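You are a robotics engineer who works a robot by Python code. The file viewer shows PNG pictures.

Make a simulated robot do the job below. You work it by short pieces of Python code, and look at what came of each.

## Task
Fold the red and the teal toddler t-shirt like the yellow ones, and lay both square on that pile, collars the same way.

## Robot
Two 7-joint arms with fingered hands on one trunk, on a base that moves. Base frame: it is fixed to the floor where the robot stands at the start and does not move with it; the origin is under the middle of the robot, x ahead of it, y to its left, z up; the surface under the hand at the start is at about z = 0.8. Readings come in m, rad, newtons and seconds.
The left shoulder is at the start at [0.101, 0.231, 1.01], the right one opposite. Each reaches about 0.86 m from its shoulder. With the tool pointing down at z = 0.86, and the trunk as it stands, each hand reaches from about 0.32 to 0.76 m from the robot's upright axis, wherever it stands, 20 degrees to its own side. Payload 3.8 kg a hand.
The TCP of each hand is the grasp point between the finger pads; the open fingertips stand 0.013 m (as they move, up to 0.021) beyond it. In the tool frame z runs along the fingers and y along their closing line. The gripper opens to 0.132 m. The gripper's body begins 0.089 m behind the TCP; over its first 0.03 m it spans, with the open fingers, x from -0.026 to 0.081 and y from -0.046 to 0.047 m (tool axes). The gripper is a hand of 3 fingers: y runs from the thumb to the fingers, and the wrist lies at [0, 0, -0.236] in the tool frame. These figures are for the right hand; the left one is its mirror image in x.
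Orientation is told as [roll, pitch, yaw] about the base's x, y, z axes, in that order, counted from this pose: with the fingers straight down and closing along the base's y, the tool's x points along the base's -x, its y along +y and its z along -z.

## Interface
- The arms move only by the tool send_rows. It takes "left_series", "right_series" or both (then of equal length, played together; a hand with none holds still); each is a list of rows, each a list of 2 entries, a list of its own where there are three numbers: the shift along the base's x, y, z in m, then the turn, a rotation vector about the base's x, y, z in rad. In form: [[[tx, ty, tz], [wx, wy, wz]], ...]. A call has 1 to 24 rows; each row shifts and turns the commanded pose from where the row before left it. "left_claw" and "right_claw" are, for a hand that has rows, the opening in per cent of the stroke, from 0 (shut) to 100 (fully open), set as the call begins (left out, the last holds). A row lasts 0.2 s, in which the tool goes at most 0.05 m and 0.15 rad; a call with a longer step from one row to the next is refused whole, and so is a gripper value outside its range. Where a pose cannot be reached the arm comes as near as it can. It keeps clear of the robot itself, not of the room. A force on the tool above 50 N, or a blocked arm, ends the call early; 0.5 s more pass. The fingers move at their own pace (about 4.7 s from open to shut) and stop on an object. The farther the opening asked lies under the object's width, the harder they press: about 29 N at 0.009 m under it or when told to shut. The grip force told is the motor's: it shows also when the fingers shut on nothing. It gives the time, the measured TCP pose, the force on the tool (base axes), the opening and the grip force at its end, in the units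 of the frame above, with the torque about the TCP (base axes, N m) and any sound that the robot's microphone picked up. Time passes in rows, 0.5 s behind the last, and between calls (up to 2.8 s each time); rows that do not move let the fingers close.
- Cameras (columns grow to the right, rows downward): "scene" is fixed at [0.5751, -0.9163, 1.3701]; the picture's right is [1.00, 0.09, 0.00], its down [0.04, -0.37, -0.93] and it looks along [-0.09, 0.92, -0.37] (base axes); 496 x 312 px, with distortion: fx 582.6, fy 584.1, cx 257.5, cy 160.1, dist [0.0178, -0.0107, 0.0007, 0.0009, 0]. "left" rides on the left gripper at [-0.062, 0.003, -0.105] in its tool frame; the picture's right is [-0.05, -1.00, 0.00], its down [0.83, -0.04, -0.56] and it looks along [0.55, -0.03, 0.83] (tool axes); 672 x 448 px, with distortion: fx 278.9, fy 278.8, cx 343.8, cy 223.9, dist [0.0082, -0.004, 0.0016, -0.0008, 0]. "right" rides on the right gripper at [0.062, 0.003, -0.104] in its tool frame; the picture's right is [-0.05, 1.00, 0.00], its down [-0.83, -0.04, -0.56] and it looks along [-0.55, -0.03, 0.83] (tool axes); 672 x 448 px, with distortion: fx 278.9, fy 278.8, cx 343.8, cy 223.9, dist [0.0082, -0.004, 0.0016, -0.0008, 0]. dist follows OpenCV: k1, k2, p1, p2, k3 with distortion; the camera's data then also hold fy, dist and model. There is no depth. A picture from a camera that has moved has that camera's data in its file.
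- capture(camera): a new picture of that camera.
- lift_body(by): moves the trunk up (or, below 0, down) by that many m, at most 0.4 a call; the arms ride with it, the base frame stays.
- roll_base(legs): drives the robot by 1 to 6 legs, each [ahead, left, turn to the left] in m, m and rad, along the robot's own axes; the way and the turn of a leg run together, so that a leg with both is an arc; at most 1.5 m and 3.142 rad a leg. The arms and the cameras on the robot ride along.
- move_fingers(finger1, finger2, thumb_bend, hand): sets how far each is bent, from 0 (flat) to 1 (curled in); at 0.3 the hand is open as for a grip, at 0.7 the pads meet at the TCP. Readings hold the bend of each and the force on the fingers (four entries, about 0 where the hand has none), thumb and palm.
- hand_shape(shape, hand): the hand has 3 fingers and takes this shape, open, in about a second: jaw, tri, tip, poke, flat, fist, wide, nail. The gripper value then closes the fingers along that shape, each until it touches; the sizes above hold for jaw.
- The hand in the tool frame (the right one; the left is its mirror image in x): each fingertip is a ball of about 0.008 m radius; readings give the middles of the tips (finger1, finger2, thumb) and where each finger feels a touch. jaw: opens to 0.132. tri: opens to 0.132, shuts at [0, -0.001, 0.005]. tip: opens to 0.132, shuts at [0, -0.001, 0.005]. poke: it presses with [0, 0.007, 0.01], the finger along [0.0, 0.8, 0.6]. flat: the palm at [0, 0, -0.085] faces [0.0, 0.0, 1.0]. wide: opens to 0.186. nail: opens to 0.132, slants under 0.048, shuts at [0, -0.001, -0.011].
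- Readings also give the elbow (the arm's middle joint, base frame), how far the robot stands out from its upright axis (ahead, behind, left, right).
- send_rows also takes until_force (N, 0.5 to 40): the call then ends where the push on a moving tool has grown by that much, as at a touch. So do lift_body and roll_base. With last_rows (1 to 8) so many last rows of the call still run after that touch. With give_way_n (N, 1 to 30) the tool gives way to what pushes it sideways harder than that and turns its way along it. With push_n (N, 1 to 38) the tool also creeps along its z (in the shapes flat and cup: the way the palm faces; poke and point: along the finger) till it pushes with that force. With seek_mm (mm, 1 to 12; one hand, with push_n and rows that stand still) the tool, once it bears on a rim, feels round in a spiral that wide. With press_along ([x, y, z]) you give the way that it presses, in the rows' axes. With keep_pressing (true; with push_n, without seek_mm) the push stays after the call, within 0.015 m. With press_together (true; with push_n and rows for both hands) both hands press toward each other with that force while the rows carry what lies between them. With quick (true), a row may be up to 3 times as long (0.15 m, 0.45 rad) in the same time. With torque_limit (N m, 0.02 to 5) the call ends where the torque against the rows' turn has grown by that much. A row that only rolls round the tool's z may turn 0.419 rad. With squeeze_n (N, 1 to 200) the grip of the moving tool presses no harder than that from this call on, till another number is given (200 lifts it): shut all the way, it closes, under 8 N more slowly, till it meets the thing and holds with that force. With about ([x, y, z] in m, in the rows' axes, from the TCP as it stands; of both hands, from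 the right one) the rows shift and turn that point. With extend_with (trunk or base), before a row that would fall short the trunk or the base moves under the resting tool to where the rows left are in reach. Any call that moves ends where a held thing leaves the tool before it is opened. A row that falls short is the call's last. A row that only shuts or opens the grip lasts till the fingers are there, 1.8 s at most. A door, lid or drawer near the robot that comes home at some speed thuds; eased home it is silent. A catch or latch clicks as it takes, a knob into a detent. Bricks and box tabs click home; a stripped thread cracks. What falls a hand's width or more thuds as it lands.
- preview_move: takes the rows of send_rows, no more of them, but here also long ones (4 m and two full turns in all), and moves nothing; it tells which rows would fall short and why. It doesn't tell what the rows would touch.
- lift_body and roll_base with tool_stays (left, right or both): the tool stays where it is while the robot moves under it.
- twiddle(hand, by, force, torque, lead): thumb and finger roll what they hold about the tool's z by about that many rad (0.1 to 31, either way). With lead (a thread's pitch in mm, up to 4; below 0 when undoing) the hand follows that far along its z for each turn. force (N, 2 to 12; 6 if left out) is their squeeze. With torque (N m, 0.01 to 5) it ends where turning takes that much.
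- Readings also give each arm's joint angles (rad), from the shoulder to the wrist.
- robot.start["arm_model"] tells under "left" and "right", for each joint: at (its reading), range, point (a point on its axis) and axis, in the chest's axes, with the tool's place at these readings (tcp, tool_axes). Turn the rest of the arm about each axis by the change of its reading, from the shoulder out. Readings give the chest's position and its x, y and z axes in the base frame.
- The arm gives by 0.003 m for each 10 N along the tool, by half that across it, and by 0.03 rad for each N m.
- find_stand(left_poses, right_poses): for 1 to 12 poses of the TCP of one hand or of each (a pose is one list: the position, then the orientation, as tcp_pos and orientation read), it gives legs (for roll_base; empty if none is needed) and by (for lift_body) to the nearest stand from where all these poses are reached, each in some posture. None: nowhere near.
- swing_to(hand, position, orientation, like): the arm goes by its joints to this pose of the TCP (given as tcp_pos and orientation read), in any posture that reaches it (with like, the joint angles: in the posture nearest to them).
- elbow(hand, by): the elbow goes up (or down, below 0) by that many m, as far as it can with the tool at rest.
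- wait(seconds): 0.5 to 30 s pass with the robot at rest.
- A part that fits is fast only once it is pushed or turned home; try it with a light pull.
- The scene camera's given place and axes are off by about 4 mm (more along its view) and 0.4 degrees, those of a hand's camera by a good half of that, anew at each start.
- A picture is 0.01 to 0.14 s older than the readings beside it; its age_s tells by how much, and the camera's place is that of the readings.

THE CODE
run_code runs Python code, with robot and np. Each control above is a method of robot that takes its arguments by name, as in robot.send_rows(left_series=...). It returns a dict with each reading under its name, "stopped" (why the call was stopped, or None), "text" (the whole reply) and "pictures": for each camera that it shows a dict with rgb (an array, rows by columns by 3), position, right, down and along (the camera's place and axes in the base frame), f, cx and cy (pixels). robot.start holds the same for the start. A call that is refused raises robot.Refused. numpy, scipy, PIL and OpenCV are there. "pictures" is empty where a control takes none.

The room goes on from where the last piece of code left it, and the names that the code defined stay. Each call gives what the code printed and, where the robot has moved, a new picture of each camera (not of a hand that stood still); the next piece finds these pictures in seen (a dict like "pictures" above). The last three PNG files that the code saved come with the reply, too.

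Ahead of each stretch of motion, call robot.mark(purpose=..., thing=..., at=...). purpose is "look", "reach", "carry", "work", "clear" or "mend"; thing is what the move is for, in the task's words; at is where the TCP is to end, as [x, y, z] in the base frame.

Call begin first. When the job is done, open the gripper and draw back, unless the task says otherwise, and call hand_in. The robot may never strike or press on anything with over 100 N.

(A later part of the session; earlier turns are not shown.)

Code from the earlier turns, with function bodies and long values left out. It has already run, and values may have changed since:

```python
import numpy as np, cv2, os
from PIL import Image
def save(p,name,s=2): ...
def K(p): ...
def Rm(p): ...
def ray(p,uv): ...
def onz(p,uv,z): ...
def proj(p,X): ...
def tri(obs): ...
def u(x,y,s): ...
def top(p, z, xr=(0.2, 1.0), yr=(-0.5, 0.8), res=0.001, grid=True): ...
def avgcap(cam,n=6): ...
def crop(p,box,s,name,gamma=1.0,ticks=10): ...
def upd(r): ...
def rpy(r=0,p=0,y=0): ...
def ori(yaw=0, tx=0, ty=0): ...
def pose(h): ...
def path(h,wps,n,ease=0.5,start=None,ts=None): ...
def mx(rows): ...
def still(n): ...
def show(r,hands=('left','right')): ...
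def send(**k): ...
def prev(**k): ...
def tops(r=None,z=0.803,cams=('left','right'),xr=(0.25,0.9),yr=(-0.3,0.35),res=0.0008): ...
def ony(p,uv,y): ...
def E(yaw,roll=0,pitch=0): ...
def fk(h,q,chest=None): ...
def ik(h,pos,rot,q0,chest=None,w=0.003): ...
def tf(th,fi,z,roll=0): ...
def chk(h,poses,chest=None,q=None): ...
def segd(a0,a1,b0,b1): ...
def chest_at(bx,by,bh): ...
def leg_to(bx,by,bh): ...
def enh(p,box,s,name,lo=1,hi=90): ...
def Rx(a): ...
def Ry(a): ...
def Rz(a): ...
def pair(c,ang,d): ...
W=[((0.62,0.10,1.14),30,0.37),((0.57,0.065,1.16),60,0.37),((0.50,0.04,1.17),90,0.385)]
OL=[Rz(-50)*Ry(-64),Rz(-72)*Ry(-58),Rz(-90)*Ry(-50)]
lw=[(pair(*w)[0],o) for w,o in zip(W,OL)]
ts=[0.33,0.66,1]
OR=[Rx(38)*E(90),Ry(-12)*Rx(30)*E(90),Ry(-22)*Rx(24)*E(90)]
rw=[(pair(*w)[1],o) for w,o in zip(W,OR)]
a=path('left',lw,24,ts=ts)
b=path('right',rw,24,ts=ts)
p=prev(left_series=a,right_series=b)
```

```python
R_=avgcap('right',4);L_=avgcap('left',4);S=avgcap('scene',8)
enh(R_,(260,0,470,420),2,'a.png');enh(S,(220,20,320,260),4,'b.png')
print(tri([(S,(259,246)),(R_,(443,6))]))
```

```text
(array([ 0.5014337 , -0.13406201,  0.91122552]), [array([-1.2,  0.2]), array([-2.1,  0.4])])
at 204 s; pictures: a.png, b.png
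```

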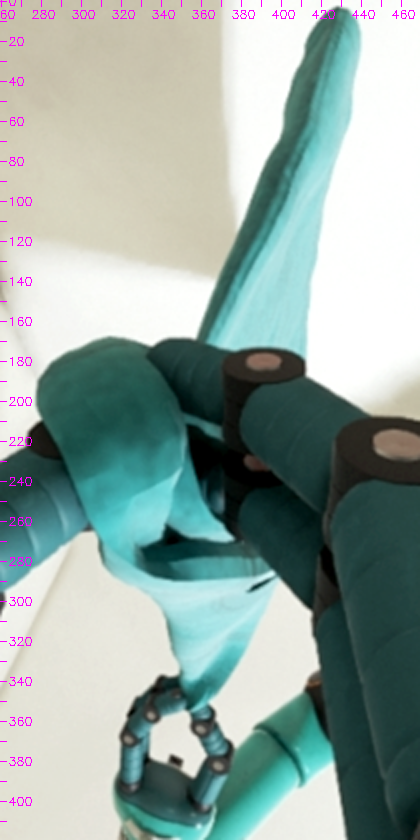

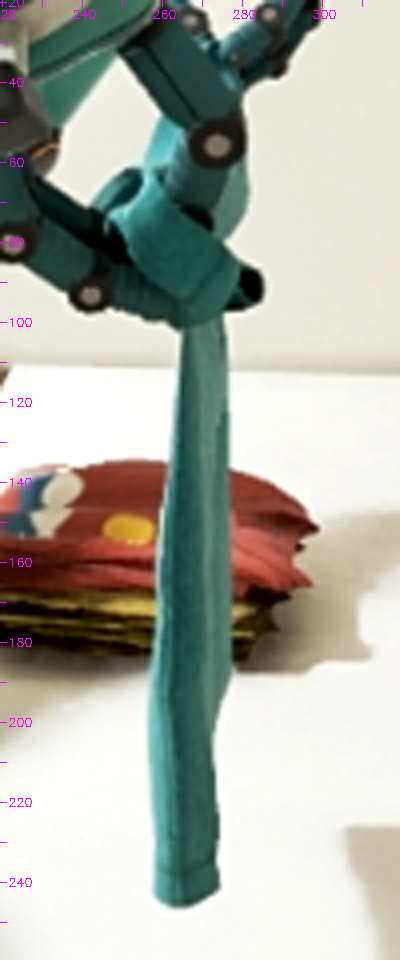

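```python
XZ=[(0.39,1.125),(0.355,1.085),(0.385,1.04),(0.46,0.985),(0.545,0.925)]
OL=[Rz(-90)*Ry(-48),Rz(-90)*Ry(-45),Rz(-88)*Ry(-42),Rz(-80)*Ry(-35),Rz(-65)*Ry(-25)]
OR=[Ry(-8)*Rx(26)*E(90),Ry(0)*Rx(26)*E(90),Ry(0)*Rx(22)*E(90),Ry(0)*Rx(15)*E(88),Ry(0)*Rx(8)*E(84)]
lw=[([x,0.234,z],o) for (x,z),o in zip(XZ,OL)];rw=[([x,-0.154,z],o) for (x,z),o in zip(XZ,OR)]
chk('left',lw);chk('right',rw)
ts=[0.25,0.4,0.55,0.77,1]
a=path('left',lw,24,ts=ts,ease=0.3);b=path('right',rw,24,ts=ts,ease=0.3);print(mx(a),mx(b));p=prev(left_series=a,right_series=b)
if 'every row' in p['text']:
    robot.mark(purpose='carry',thing='teal t-shirt, lay it face down',at=[0.64,0.236,0.83])
    r=send(left_series=a,right_series=b)
    S=avgcap('scene',4);crop(S,(150,100,400,312),4,'b.png',0.8)
```

```text
left [0.39  0.234 1.125] q [ 1.92  1.87 -0.51  1.91 -0.37  1.56 -2.22] err 0.0001 sw 0.408 elbow [0.2  0.55 1.1 ]
left [0.355 0.234 1.085] q [ 1.92  2.09 -0.63  2.09 -0.28  1.47 -2.37] err 0.0000 sw 0.362 elbow [0.14 0.54 1.11]
left [0.385 0.234 1.04 ] q [ 1.86  2.06 -0.69  2.14 -0.4   1.39 -2.4 ] err 0.0000 sw 0.349 elbow [0.15 0.55 1.11]
left [0.46  0.234 0.985] q [ 1.85  1.84 -0.75  2.1  -0.75  1.34 -2.18] err 0.0000 sw 0.360 elbow [0.22 0.55 1.08]
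left [0.545 0.234 0.925] q [ 1.92  1.58 -0.91  2.   -1.15  1.39 -1.83] err 0.0000 sw 0.386 elbow [0.3  0.53 1.06]
right [ 0.39  -0.154  1.125] q [ 2.55  1.64 -0.78  2.06  2.48 -1.75 -1.68] err 0.0000 sw 0.371 elbow [ 0.34 -0.48  1.14]
right [ 0.355 -0.154  1.085] q [ 2.49  1.74 -0.79  2.2   2.61 -1.66 -1.65] err 0.0000 sw 0.336 elbow [ 0.32 -0.5   1.12]
right [ 0.385 -0.154  1.04 ] q [ 2.4   1.73 -0.86  2.25  2.49 -1.62 -1.72] err 0.0000 sw 0.320 elbow [ 0.32 -0.5   1.12]
right [ 0.46  -0.154  0.985] q [ 2.28  1.6  -0.99  2.18  2.24 -1.63 -1.78] err 0.0000 sw 0.341 elbow [ 0.37 -0.48  1.11]
right [ 0.545 -0.154  0.925] q [ 2.19  1.43 -1.14  1.99  1.99 -1.65 -1.84] err 0.0000 sw 0.389 elbow [ 0.41 -0.45  1.09]
(np.float64(0.0204), np.float64(0.058)) (np.float64(0.0204), np.float64(0.044))
every row is in reach
left fingertips at the last pose, as now bent (base frame): [[0.557, 0.225, 0.924], [0.547, 0.245, 0.916], [0.541, 0.23, 0.92]]
right fingertips at the last pose, as now bent (base frame): [[0.54, -0.165, 0.918], [0.542, -0.141, 0.921], [0.552, -0.154, 0.92]]
t 209.5 stopped None
left pos [0.545, 0.234, 0.9247] ori [-0.1, -25.2, -65.0] F [-0.3, -0.3, -0.2] w 0.0 g 15.8 ff [0.1, 0.0, 0.1, 0.0, 0.0, 0.1]
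right pos [0.5451, -0.1537, 0.925] ori [0.6, -7.7, 83.9] F [-0.3, 0.8, -0.5] w 0.0 g 16.2 ff [0.0, 0.1, 0.0, 0.0, 0.1, 0.0]
at 210 s; pictures: scene, right, left, b.png
```

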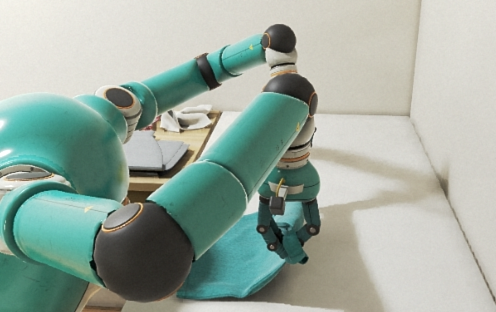

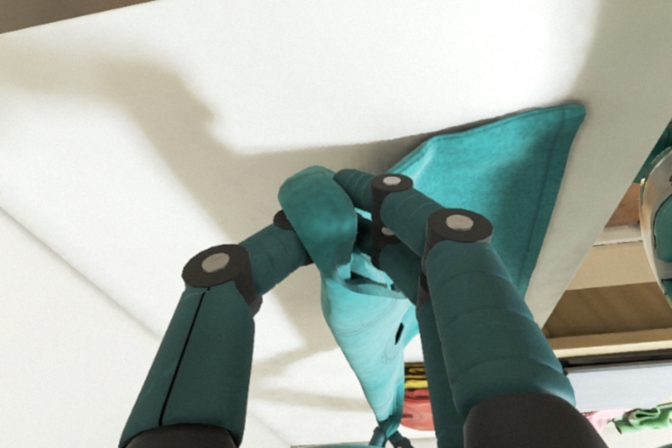

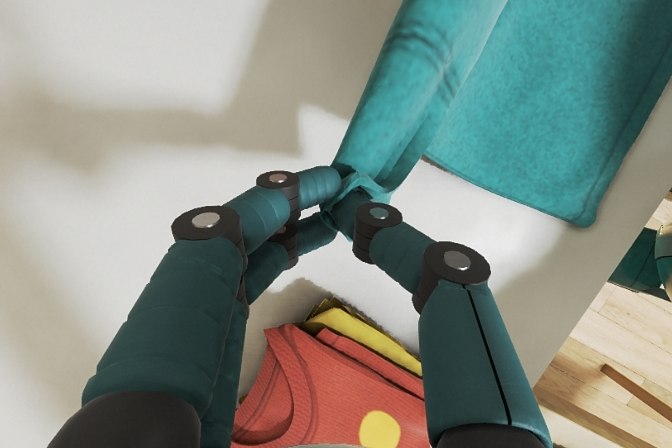

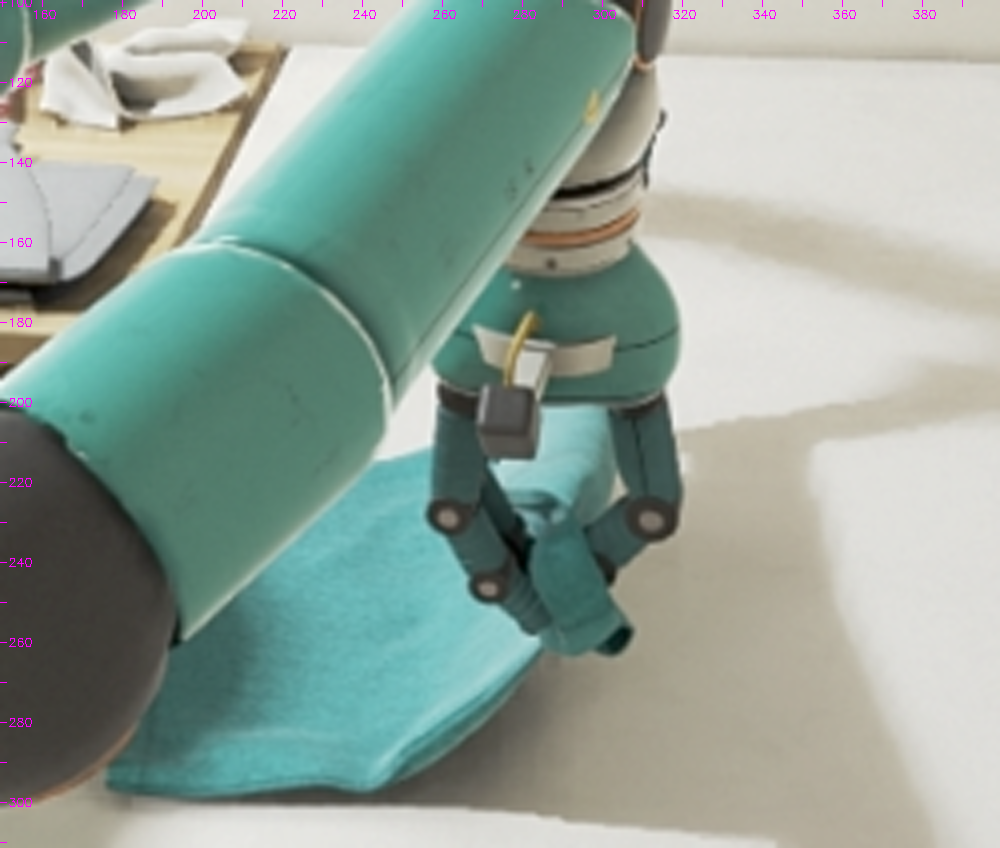

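```python
R_=avgcap('right',3);L_=avgcap('left',3)
print('hem L',onz(L_,(593,225),0.806).round(3),'hem R',onz(R_,(584,104),0.808).round(3),onz(S,(176,296),0.806).round(3))
lw=[([0.60,0.235,0.872],Rz(-45)*Ry(-12)),([0.642,0.236,0.835],Rz(-22)*Ry(0))]
rw=[([0.60,-0.155,0.872],E(78,6)),([0.642,-0.156,0.835],E(70,14))]
chk('left',lw);chk('right',rw)
a=path('left',lw,12,ease=0.3);b=path('right',rw,12,ease=0.3);print(mx(a),mx(b));p=prev(left_series=a,right_series=b)
if 'every row' in p['text']:
    r=send(left_series=a,right_series=b)
    tops(z=0.805)
    S=avgcap('scene',4);crop(S,(150,150,420,312),4,'b.png',0.8)
```

```text
hem L [0.337 0.153 0.806] hem R [ 0.364 -0.13   0.808] [ 0.366 -0.126  0.806]
left [0.6   0.235 0.872] q [ 1.82  1.25 -0.81  1.82 -1.5   1.68 -1.43] err 0.0000 sw 0.427 elbow [0.37 0.48 1.01]
left [0.642 0.236 0.835] q [ 1.91  1.04 -0.96  1.5  -1.6   1.82 -1.14] err 0.0000 sw 0.494 elbow [0.42 0.42 1.  ]
right [ 0.6   -0.155  0.872] q [ 2.11  1.24 -1.2   1.72  1.87 -1.75 -1.85] err 0.0000 sw 0.450 elbow [ 0.46 -0.4   1.06]
right [ 0.642 -0.156  0.835] q [ 2.05  1.13 -1.24  1.41  1.89 -1.75 -1.92] err 0.0000 sw 0.510 elbow [ 0.48 -0.38  1.03]
(np.float64(0.014), np.float64(0.085)) (np.float64(0.0131), np.float64(0.04))
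every row is in reach
left fingertips at the last pose, as now bent (base frame): [[0.655, 0.238, 0.829], [0.634, 0.248, 0.83], [0.64, 0.231, 0.83]]
right fingertips at the last pose, as now bent (base frame): [[0.633, -0.166, 0.83], [0.642, -0.143, 0.83], [0.647, -0.158, 0.829]]
t 213.4 stopped None
left pos [0.6416, 0.2361, 0.8357] ori [0.0, -0.2, -21.7] F [-0.5, -0.5, 0.0] w 0.0 g 15.6 ff [0.0, 0.1, 0.1, 0.0, 0.1, 0.0]
right pos [0.6422, -0.1562, 0.8354] ori [13.7, -0.1, 70.1] F [-0.7, 2.2, -0.8] w 0.0 g 15.8 ff [0.0, 0.0, 0.1, 0.0, 0.0, 0.0]
at 214 s; pictures: scene, right, left, top_left.png, top_right.png, b.png
```

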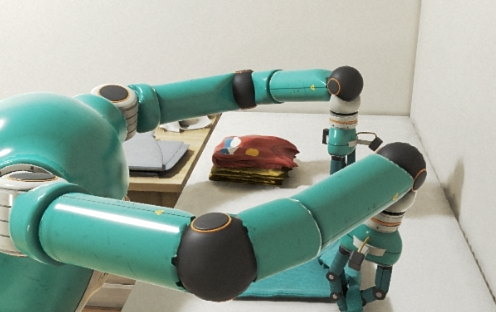

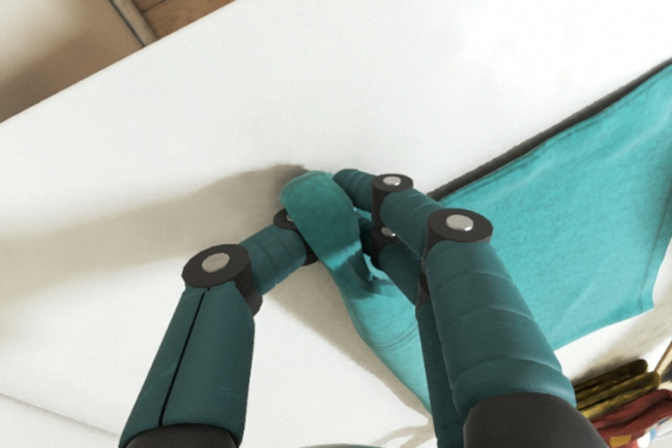

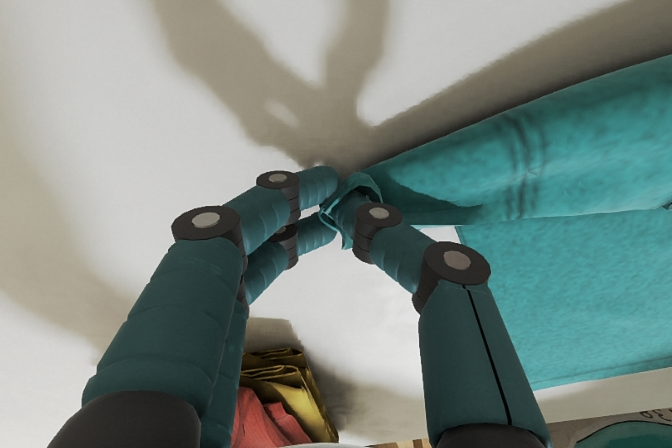

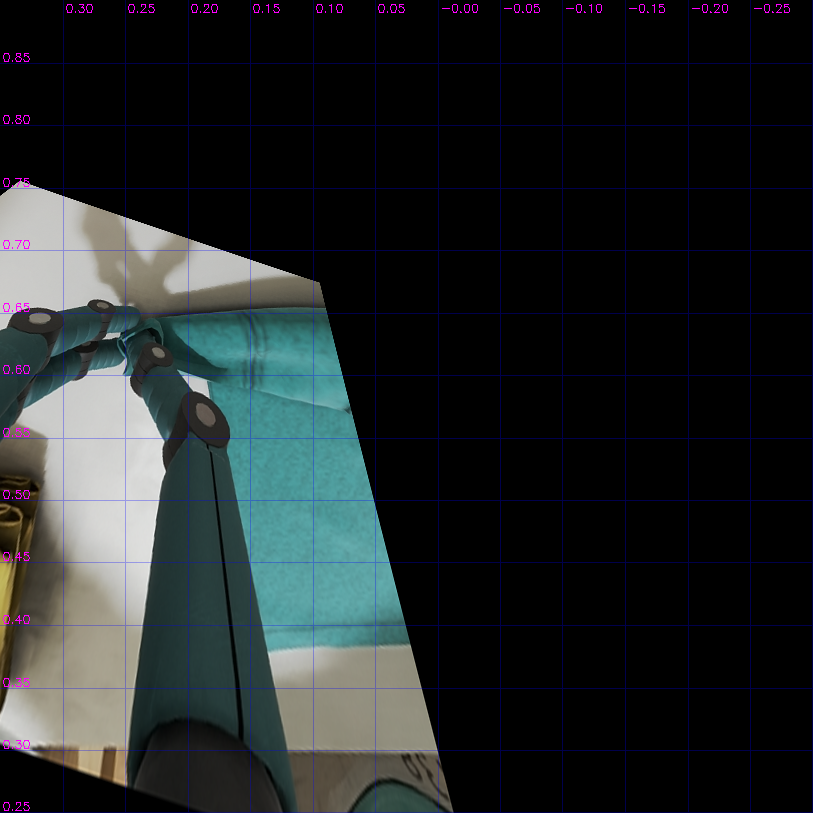

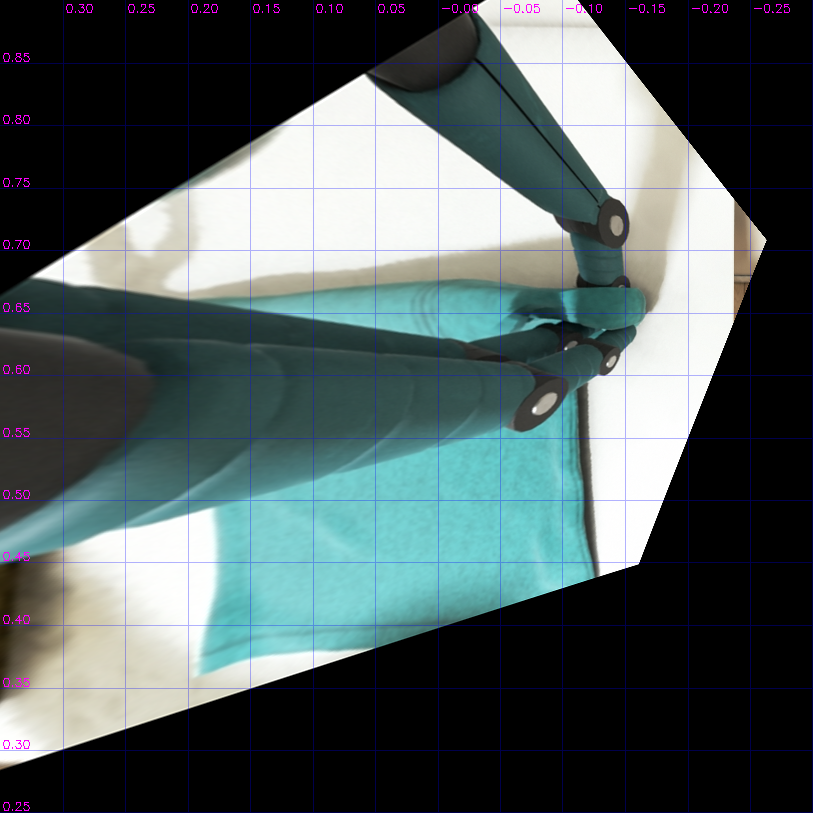

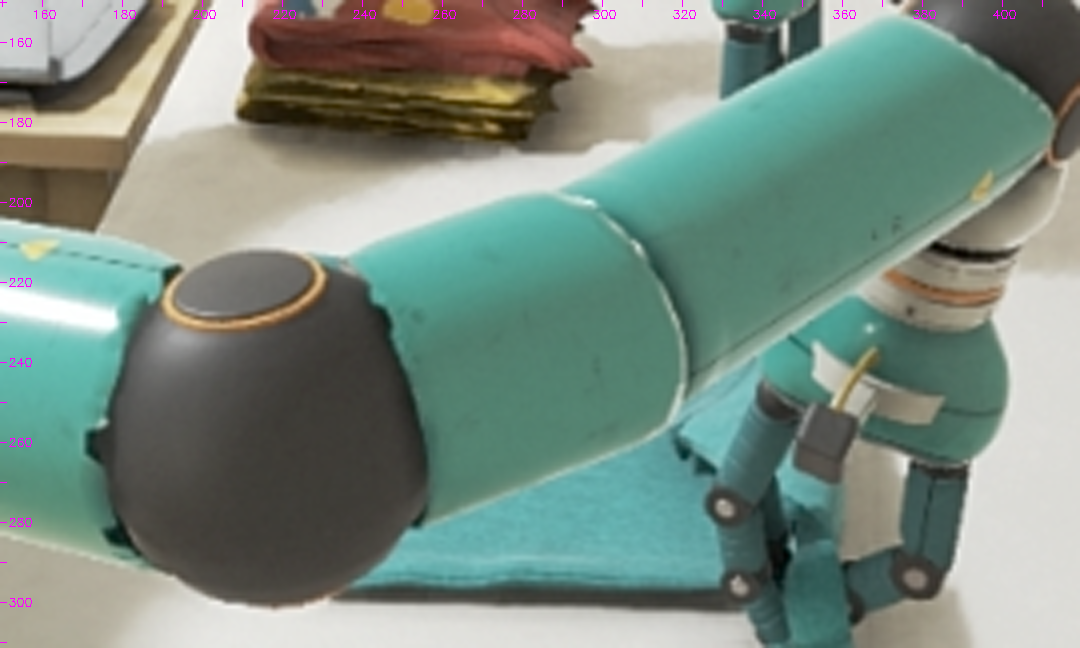

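```python
a=path('left',[([0.640,0.24,0.824],E(-20,0))],2);b=path('right',[([0.640,-0.16,0.826],E(70,10))],2)
r=send(left_series=a,right_series=b)
robot.mark(purpose='clear',thing='teal t-shirt, cuffs',at=[0.64,0.27,0.87])
lw=[([0.637,0.257,0.824],E(-20,0)),([0.63,0.283,0.826],E(-20,0)),([0.62,0.285,0.87],E(-10,0))]
rw=[([0.655,-0.165,0.826],E(70,4)),([0.68,-0.176,0.828],E(70,0)),([0.675,-0.178,0.87],E(72,0))]
a=path('left',lw,12,ts=[0.45,0.75,1],ease=0);b=path('right',rw,12,ts=[0.45,0.75,1],ease=0)
r=send(left_series=a,right_series=b,left_claw=28,right_claw=28,squeeze_n=200)
robot.mark(purpose='reach',thing='teal t-shirt, flopped shoulders',at=[0.53,0.125,0.9])
lw=[([0.54,0.135,0.93],E(90,-20))];rw=[([0.54,-0.055,0.93],E(90,-20))]
chk('left',lw);chk('right',rw)
a=path('left',lw,17,ease=0.4);b=path('right',rw,17,ease=0.4);print(mx(a),mx(b));p=prev(left_series=a,right_series=b)
if 'every row' in p['text']:
    r=send(left_series=a,right_series=b)
    tops(z=0.805)
```

```text
t 214.7 stopped None
left pos [0.6397, 0.24, 0.8235] ori [-0.4, 0.4, -19.9] F [0.2, -0.9, 0.6] w 0.0 g 16.3 ff [0.0, 0.0, 0.0, 0.0, 0.0, 0.0]
right pos [0.6393, -0.1599, 0.8259] ori [10.5, 0.2, 70.1] F [-0.4, 2.1, -0.7] w 0.0 g 15.9 ff [0.0, 0.0, 0.1, 0.0, 0.1, 0.1]
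t 218.3 stopped None
left pos [0.62, 0.2848, 0.871] ori [0.4, -0.3, -10.3] F [0.1, -0.1, 0.4] w 0.0382 g 0.0 ff [0.0, 0.1, 0.0, 0.0, 0.0, 0.1]
right pos [0.6756, -0.178, 0.8694] ori [-0.4, -0.1, 72.0] F [-0.1, 0.1, -0.2] w 0.0389 g 0.1 ff [0.1, 0.0, 0.0, 0.0, 0.0, 0.0]
left [0.54  0.135 0.93 ] q [ 2.15  1.08 -0.97  2.12 -1.56  1.79  1.43] err 0.0001 sw 0.356 elbow [0.42 0.42 1.07]
right [ 0.54  -0.055  0.93 ] q [ 2.33  1.09 -1.18  2.14  1.65 -1.71 -1.48] err 0.0000 sw 0.349 elbow [ 0.47 -0.35  1.11]
(np.float64(0.013), np.float64(0.128)) (np.float64(0.0139), np.float64(0.033))
every row is in reach
left fingertips at the last pose, as now bent (base frame): [[0.517, 0.147, 0.915], [0.518, 0.123, 0.915], [0.568, 0.135, 0.935]]
right fingertips at the last pose, as now bent (base frame): [[0.516, -0.067, 0.916], [0.517, -0.043, 0.916], [0.567, -0.055, 0.936]]
t 222.2 stopped None
left pos [0.5406, 0.1351, 0.9301] ori [-20.2, 0.0, 89.9] F [0.2, 0.3, 0.1] w 0.0382 g 0.1 ff [0.1, 0.0, 0.0, 0.0, 0.0, 0.1]
right pos [0.5396, -0.0547, 0.9297] ori [-19.6, 0.0, 89.7] F [0.6, -2.4, 0.4] w 0.0389 g 0.0 ff [0.0, 0.0, 0.0, 0.0, 0.0, 0.0]
at 222 s; pictures: scene, right, left, top_left.png, top_right.png
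```

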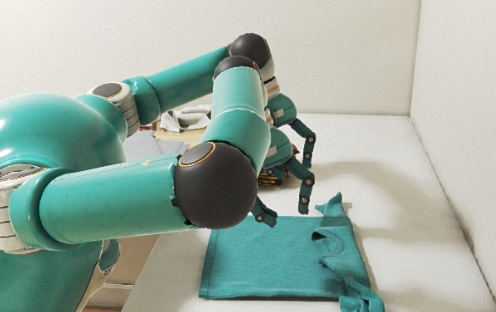

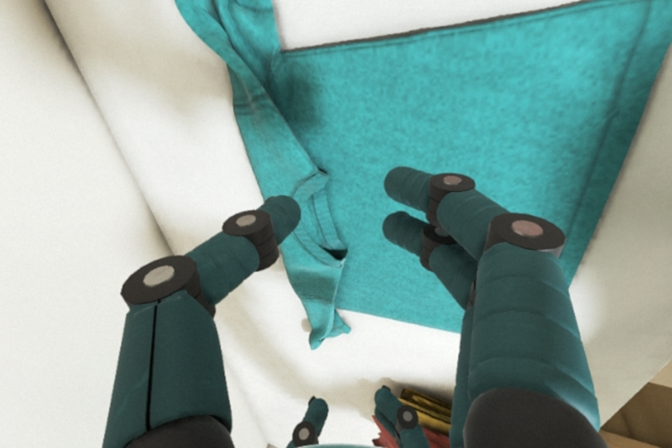

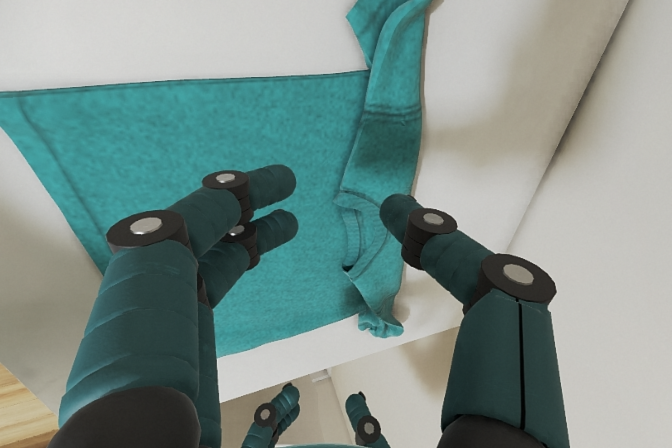

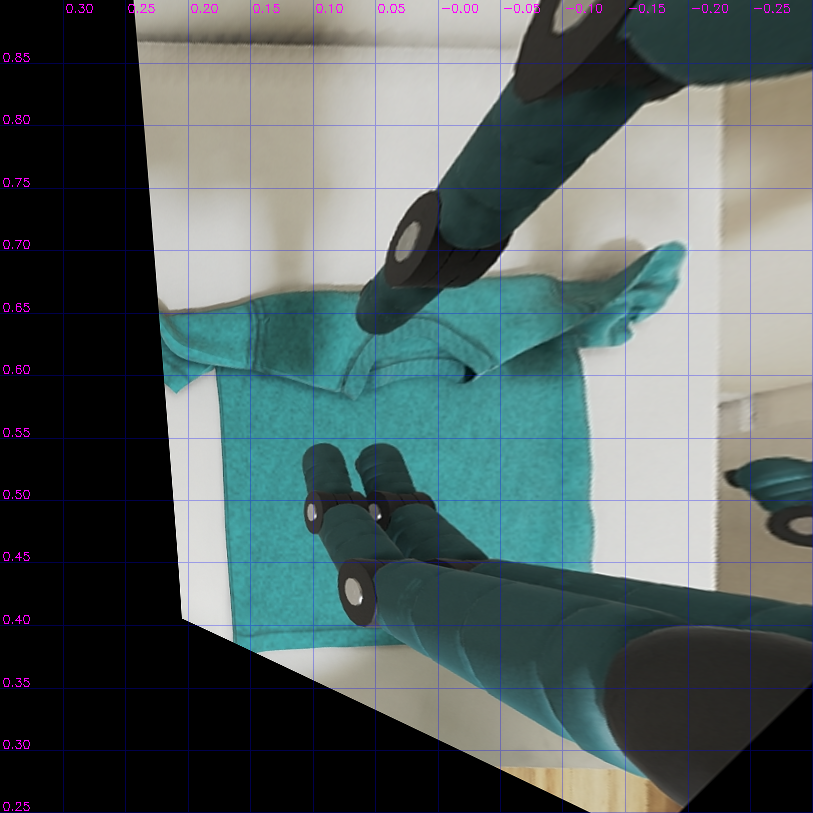

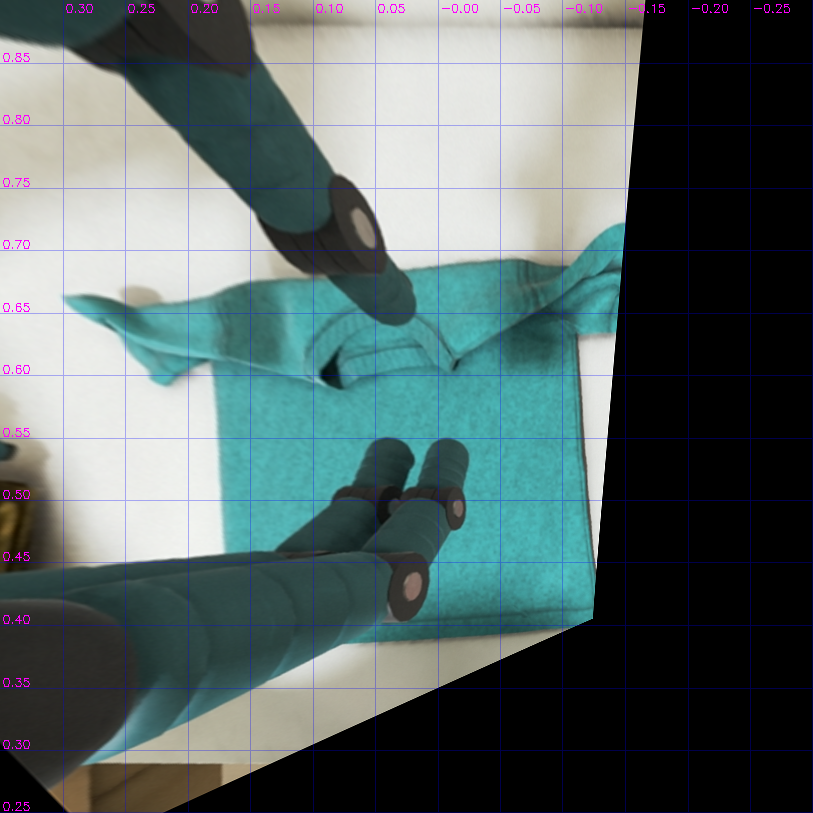

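```python
S=avgcap('scene',8);R_=avgcap('right',4);L_=avgcap('left',4)
enh(S,(290,180,400,312),7,'a.png');enh(R_,(160,0,380,360),3,'b.png');enh(L_,(310,0,450,350),3,'c.png')
print(tri([(R_,(347,255)),(L_,(338,205))]),tri([(R_,(326,172)),(L_,(343,268))]))
```

```text
(array([0.58179466, 0.07051997, 0.82036104]), [array([ 1.3, -0.1]), array([1.5, 0.1])]) (array([ 0.59662109, -0.01751385,  0.81301948]), [array([ 4.5, -0.3]), array([3.6, 0.4])])
at 222 s; pictures: a.png, b.png, c.png
```

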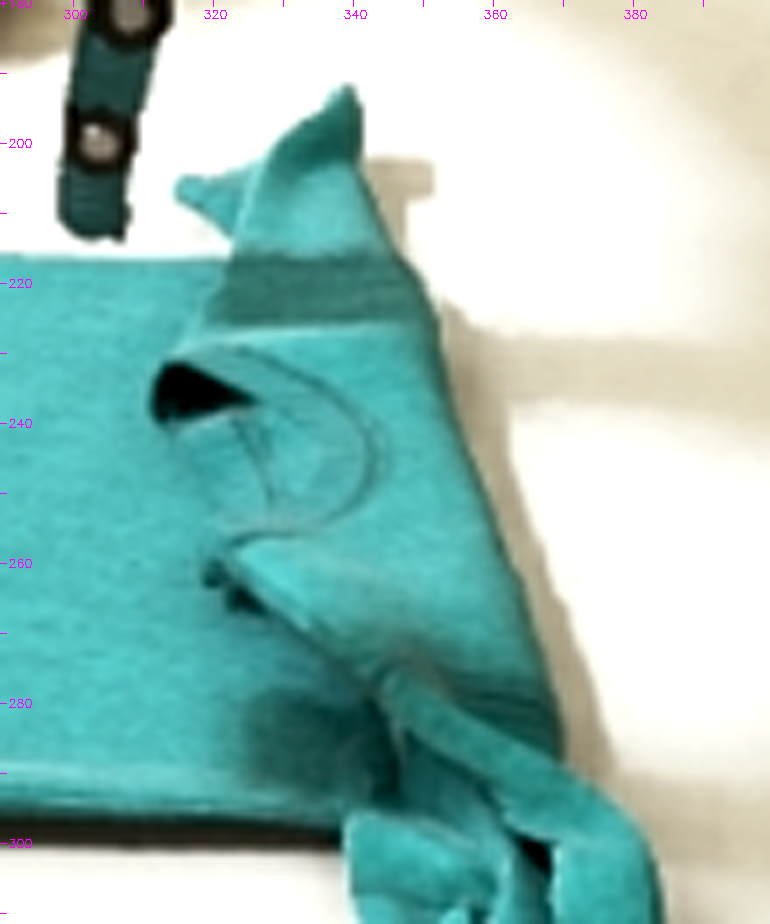

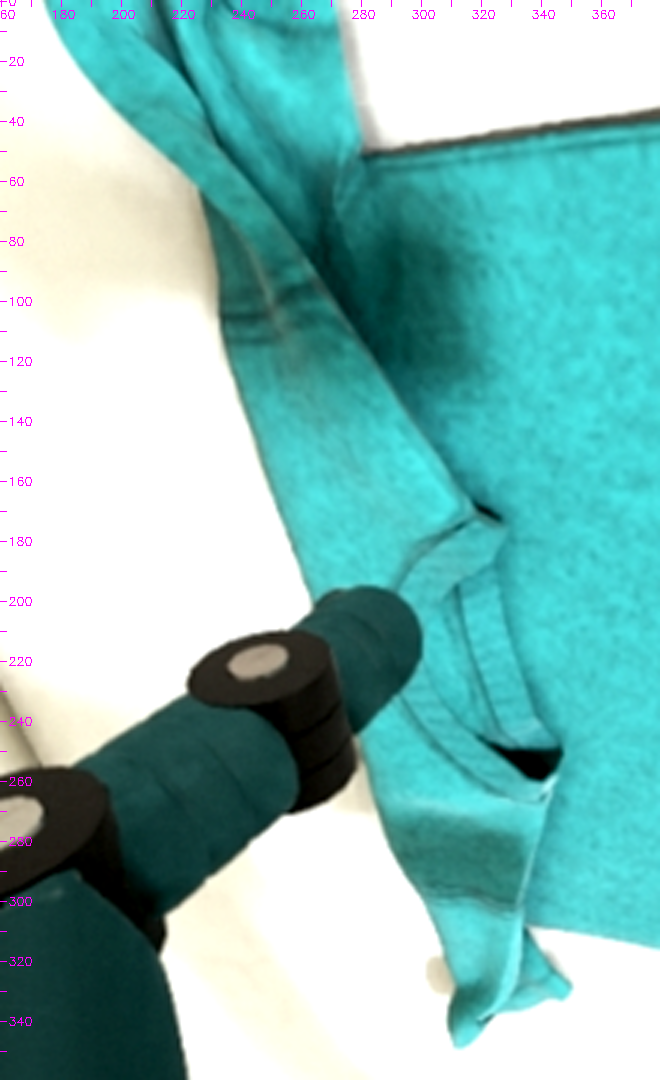

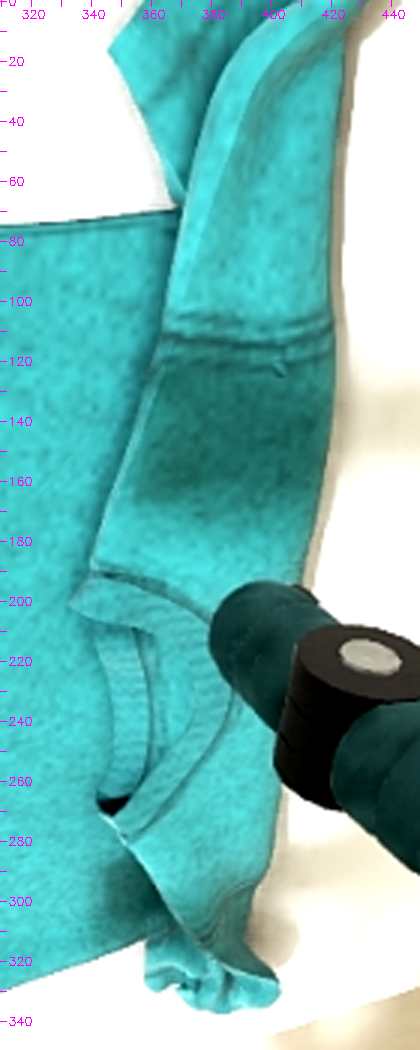

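```python
robot.mark(purpose='work',thing='teal t-shirt, roll the shoulders out',at=[0.80,0.112,0.835])
o=E(90,-35)
lw=[([0.565,0.112,0.86],o),([0.585,0.112,0.8355],o),([0.63,0.112,0.8345],o),([0.70,0.112,0.837],o)]
rw=[([0.58,-0.045,0.863],o),([0.60,-0.045,0.839],o),([0.645,-0.045,0.838],o),([0.71,-0.045,0.8405],o)]
chk('left',lw+[([0.80,0.112,0.836],o)]);chk('right',rw+[([0.81,-0.045,0.839],o)])
ts=[0.25,0.42,0.65,1]
a=path('left',lw,20,ts=ts,ease=0.2);b=path('right',rw,20,ts=ts,ease=0.2);print(mx(a),mx(b));p=prev(left_series=a,right_series=b)
if 'every row' in p['text']:
    r=send(left_series=a,right_series=b)
    S=avgcap('scene',4);enh(S,(280,170,440,312),6,'a.png')
```

```text
left [0.565 0.112 0.86 ] q [ 2.06  1.03 -1.16  2.3  -2.01  1.67  1.62] err 0.0000 sw 0.309 elbow [0.43 0.41 1.03]
left [0.585 0.112 0.836] q [ 2.02  1.02 -1.2   2.24 -2.09  1.62  1.58] err 0.0000 sw 0.323 elbow [0.43 0.41 1.02]
left [0.63  0.112 0.834] q [ 2.02  0.99 -1.21  2.08 -2.1   1.54  1.46] err 0.0000 sw 0.365 elbow [0.43 0.4  1.01]
left [0.7   0.112 0.837] q [ 2.03  0.93 -1.22  1.81 -2.1   1.44  1.28] err 0.0000 sw 0.431 elbow [0.44 0.39 1.01]
left [0.8   0.112 0.836] q [ 2.07  0.76 -1.23  1.32 -2.07  1.29  0.99] err 0.0000 sw 0.527 elbow [0.46 0.33 1.01]
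right [ 0.58  -0.045  0.863] q [ 2.22  1.04 -1.33  2.28  1.19 -1.65 -1.34] err 0.0000 sw 0.315 elbow [ 0.49 -0.34  1.07]
right [ 0.6   -0.045  0.839] q [ 2.17  1.03 -1.37  2.23  1.11 -1.6  -1.37] err 0.0000 sw 0.328 elbow [ 0.49 -0.34  1.05]
right [ 0.645 -0.045  0.838] q [ 2.15  1.03 -1.38  2.08  1.1  -1.52 -1.5 ] err 0.0000 sw 0.366 elbow [ 0.49 -0.34  1.05]
right [ 0.71  -0.045  0.84 ] q [ 2.15  1.   -1.38  1.84  1.1  -1.42 -1.68] err 0.0000 sw 0.424 elbow [ 0.49 -0.33  1.05]
right [ 0.81  -0.045  0.839] q [ 2.14  0.86 -1.39  1.38  1.13 -1.28 -1.98] err 0.0000 sw 0.516 elbow [ 0.51 -0.29  1.03]
(np.float64(0.016), np.float64(0.052)) (np.float64(0.0158), np.float64(0.054))
every row is in reach
left fingertips at the last pose, as now bent (base frame): [[0.68, 0.124, 0.816], [0.681, 0.1, 0.817], [0.725, 0.112, 0.848]]
right fingertips at the last pose, as now bent (base frame): [[0.691, -0.057, 0.821], [0.692, -0.033, 0.822], [0.735, -0.045, 0.854]]
t 227.3 stopped None
left pos [0.6997, 0.1119, 0.8355] ori [-35.0, 0.2, 90.0] F [0.2, 0.2, 0.4] w 0.0382 g 0.0 ff [0.1, 0.1, 0.0, 0.0, 0.0, 0.0]
right pos [0.7101, -0.0447, 0.8409] ori [-35.3, -0.1, 90.0] F [0.9, -4.5, 0.9] w 0.0389 g 0.1 ff [0.0, 0.0, 0.0, 0.1, 0.0, 0.0]
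at 227 s; pictures: scene, right, left, a.png
```

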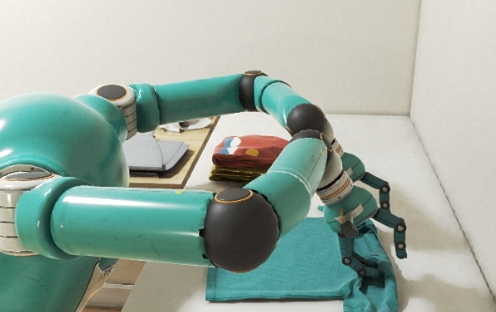

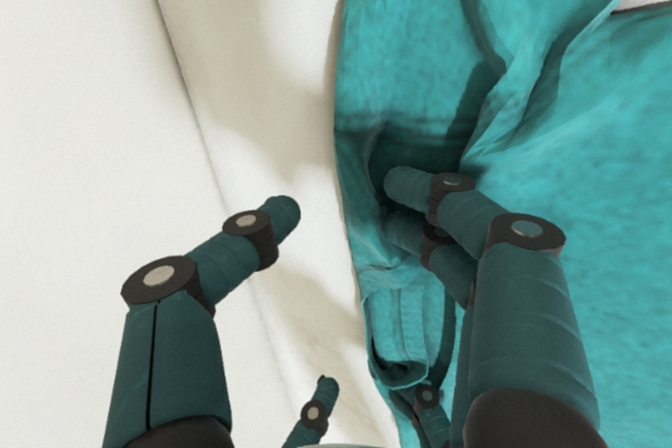

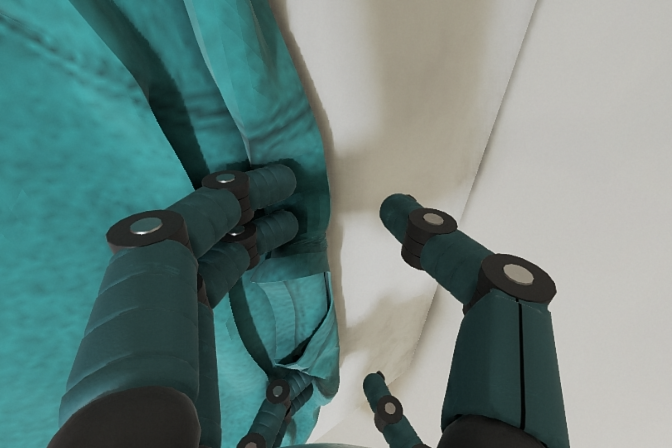

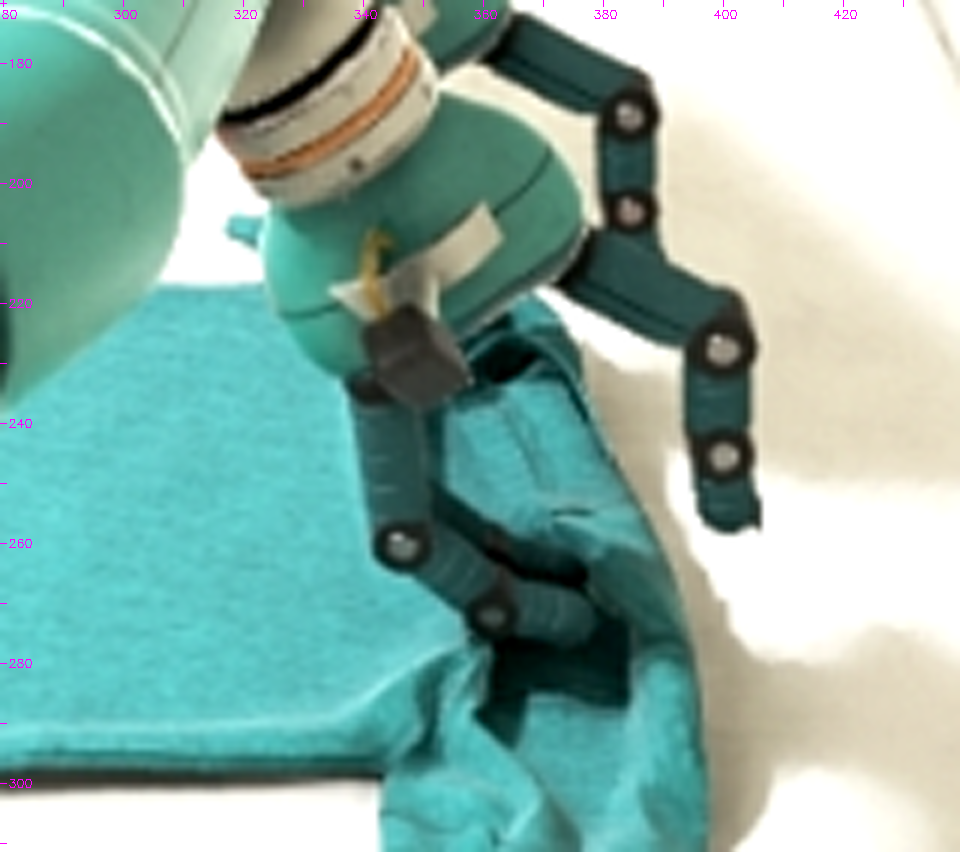

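```python
lw=[([0.76,0.110,0.8345],o),([0.812,0.108,0.834],o),([0.815,0.115,0.88],o)]
rw=[([0.77,-0.043,0.838],o),([0.822,-0.041,0.8375],o),([0.822,-0.048,0.883],o)]
ts=[0.4,0.78,1]
a=path('left',lw,15,ts=ts,ease=0.1);b=path('right',rw,15,ts=ts,ease=0.1);print(mx(a),mx(b));p=prev(left_series=a,right_series=b)
if 'every row' in p['text']:
    r=send(left_series=a,right_series=b)
    S=avgcap('scene',4);enh(S,(280,170,460,312),6,'a.png')
    tops(z=0.805)
```

```text
(np.float64(0.018), np.float64(0.001)) (np.float64(0.0178), np.float64(0.001))
every row is in reach
left fingertips at the last pose, as now bent (base frame): [[0.796, 0.127, 0.861], [0.797, 0.103, 0.861], [0.84, 0.115, 0.893]]
right fingertips at the last pose, as now bent (base frame): [[0.803, -0.061, 0.863], [0.803, -0.037, 0.864], [0.847, -0.048, 0.896]]
t 230.8 stopped None
left pos [0.8148, 0.116, 0.8799] ori [-34.9, -0.3, 90.0] F [0.3, 0.0, 0.1] w 0.0382 g 0.1 ff [0.1, 0.1, 0.0, 0.0, 0.0, 0.0]
right pos [0.8223, -0.0485, 0.8831] ori [-35.1, -0.1, 90.0] F [0.9, -4.2, 0.8] w 0.0389 g 0.0 ff [0.0, 0.0, 0.0, 0.0, 0.0, 0.0]
at 231 s; pictures: scene, right, left, a.png, top_left.png, top_right.png
```

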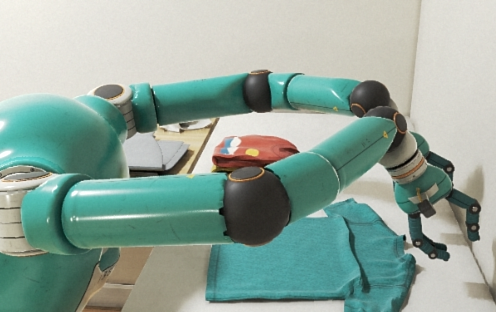

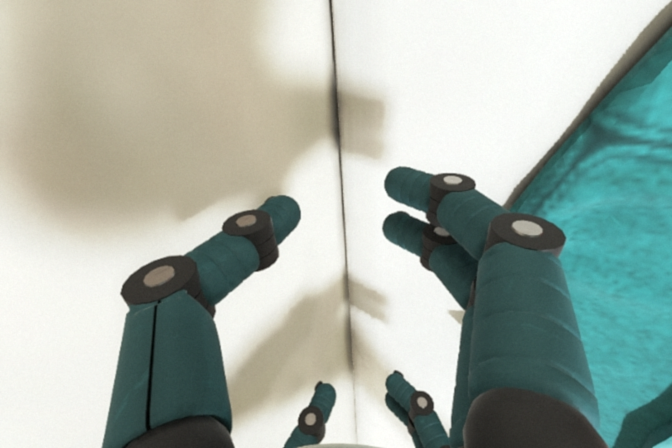

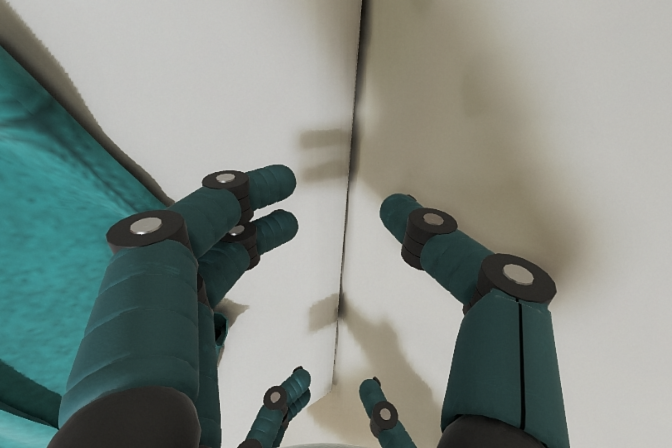

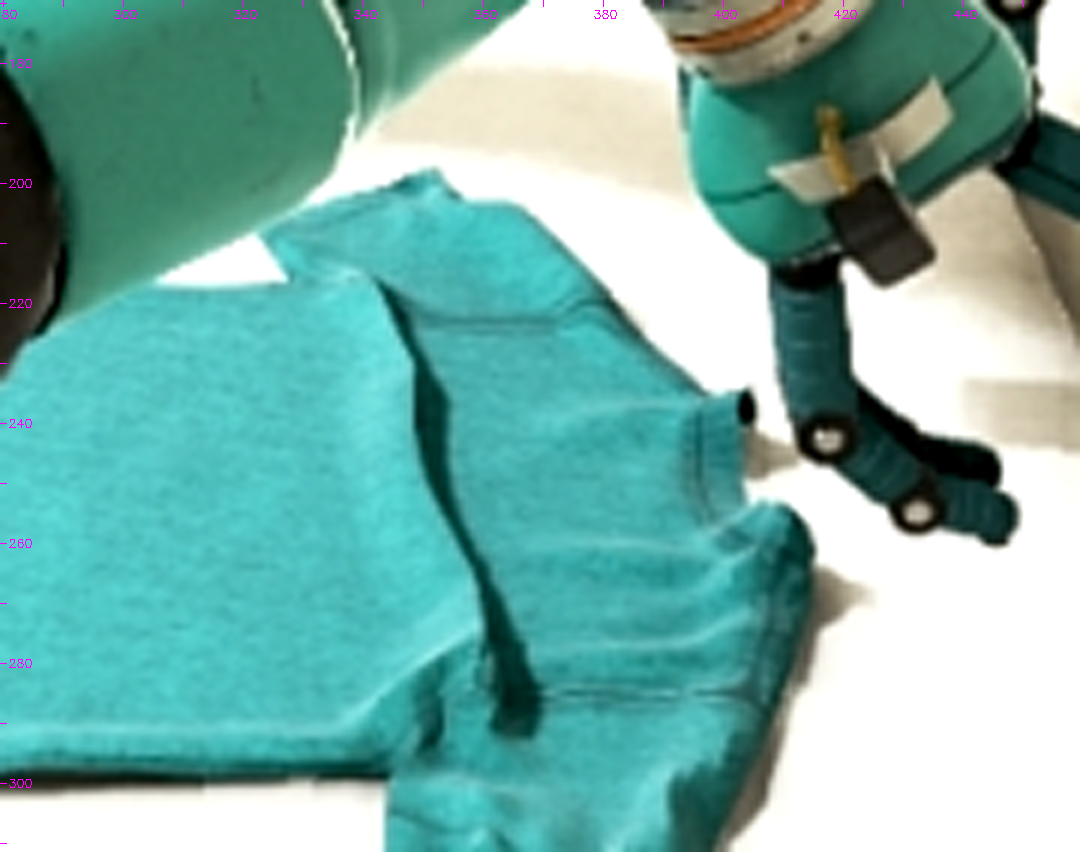

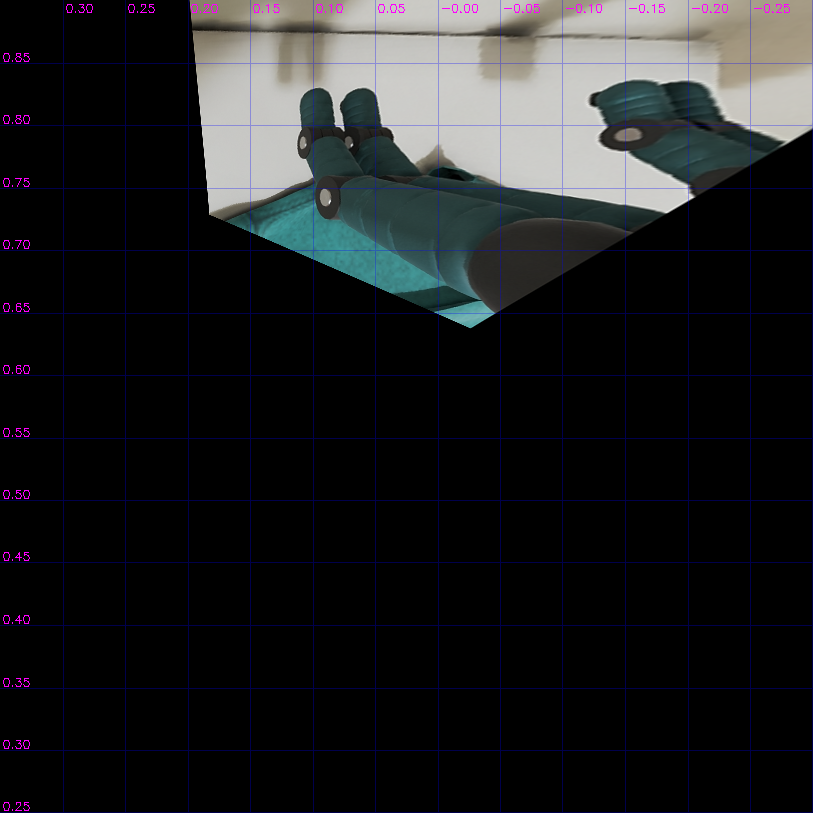

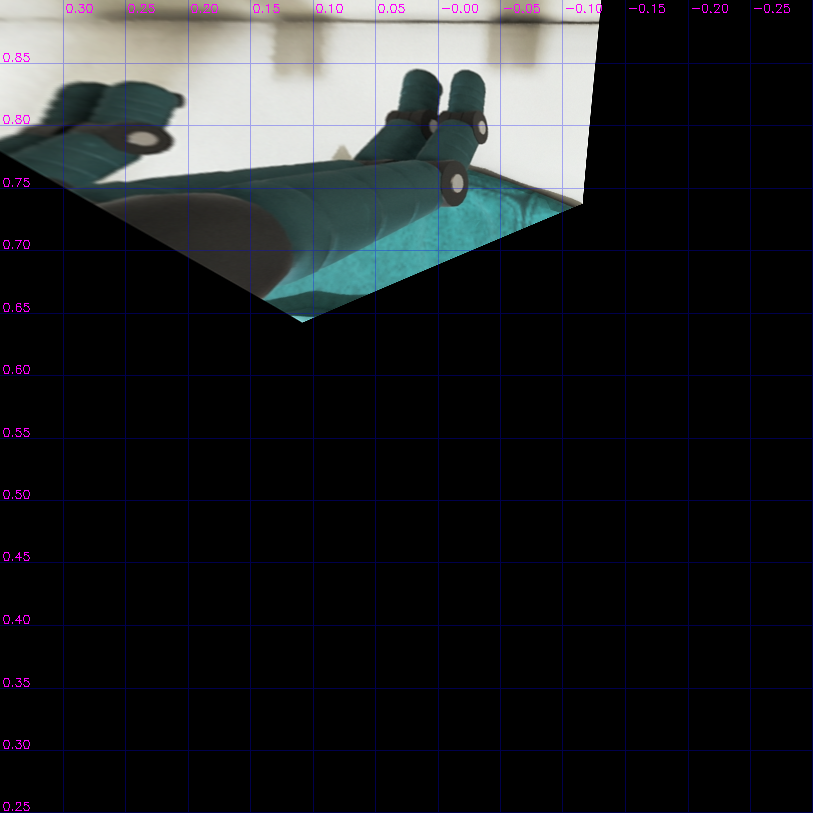

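```python
robot.mark(purpose='reach',thing='teal t-shirt, left cuff and hem corner',at=[0.635,0.24,0.816])
lw=[([0.76,0.17,0.93],E(70,-22)),([0.645,0.235,0.915],E(22,0))]
rw=[([0.68,-0.02,0.95],E(62,-20)),([0.43,0.155,0.905],E(0,0))]
chk('left',lw);chk('right',rw)
ts=[0.35,1]
a=path('left',lw,20,ts=ts);b=path('right',rw,20,ts=ts);print(mx(a),mx(b));p=prev(left_series=a,right_series=b)
if 'every row' in p['text']:
    r=send(left_series=a,right_series=b,left_claw=25,right_claw=25)
    tops(z=0.805)
    S=avgcap('scene',4);Image.fromarray(top(S,0.806,(0.25,0.9),(-0.3,0.35),0.0008)).save('a.png')
```

```text
left [0.76 0.17 0.93] q [ 2.18  0.9  -1.08  1.21 -1.67  1.53  0.37] err 0.0000 sw 0.544 elbow [0.45 0.37 1.05]
left [0.645 0.235 0.915] q [ 2.15  1.06 -1.08  1.4  -1.46  1.88 -0.41] err 0.0000 sw 0.513 elbow [0.42 0.41 1.06]
right [ 0.68 -0.02  0.95] q [ 2.41  0.79 -1.32  1.41  1.52 -1.8  -1.45] err 0.0000 sw 0.511 elbow [ 0.5  -0.25  1.11]
right [0.43  0.155 0.905] q [ 2.54  0.45 -1.34  1.64  1.97 -1.56  0.25] err 0.0001 sw 0.468 elbow [ 0.48 -0.14  1.13]
(np.float64(0.014), np.float64(0.09)) (np.float64(0.029), np.float64(0.112))
every row is in reach
left fingertips at the last pose, as now bent (base frame): [[0.646, 0.264, 0.91], [0.624, 0.254, 0.91], [0.656, 0.208, 0.911]]
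right fingertips at the last pose, as now bent (base frame): [[0.418, 0.182, 0.9], [0.442, 0.181, 0.9], [0.43, 0.127, 0.901]]
t 235.3 stopped None
left pos [0.6452, 0.2341, 0.9152] ori [0.1, 0.0, 22.0] F [0.2, 0.0, 0.0] w 0.032 g 0.0 ff [0.0, 0.0, 0.0, 0.0, 0.0, 0.0]
right pos [0.4293, 0.1553, 0.9047] ori [-0.1, 0.0, 0.2] F [0.0, -0.2, -0.3] w 0.032 g 0.1 ff [0.0, 0.1, 0.0, 0.0, 0.0, 0.0]
at 235 s; pictures: scene, right, left, top_left.png, top_right.png, a.png
```

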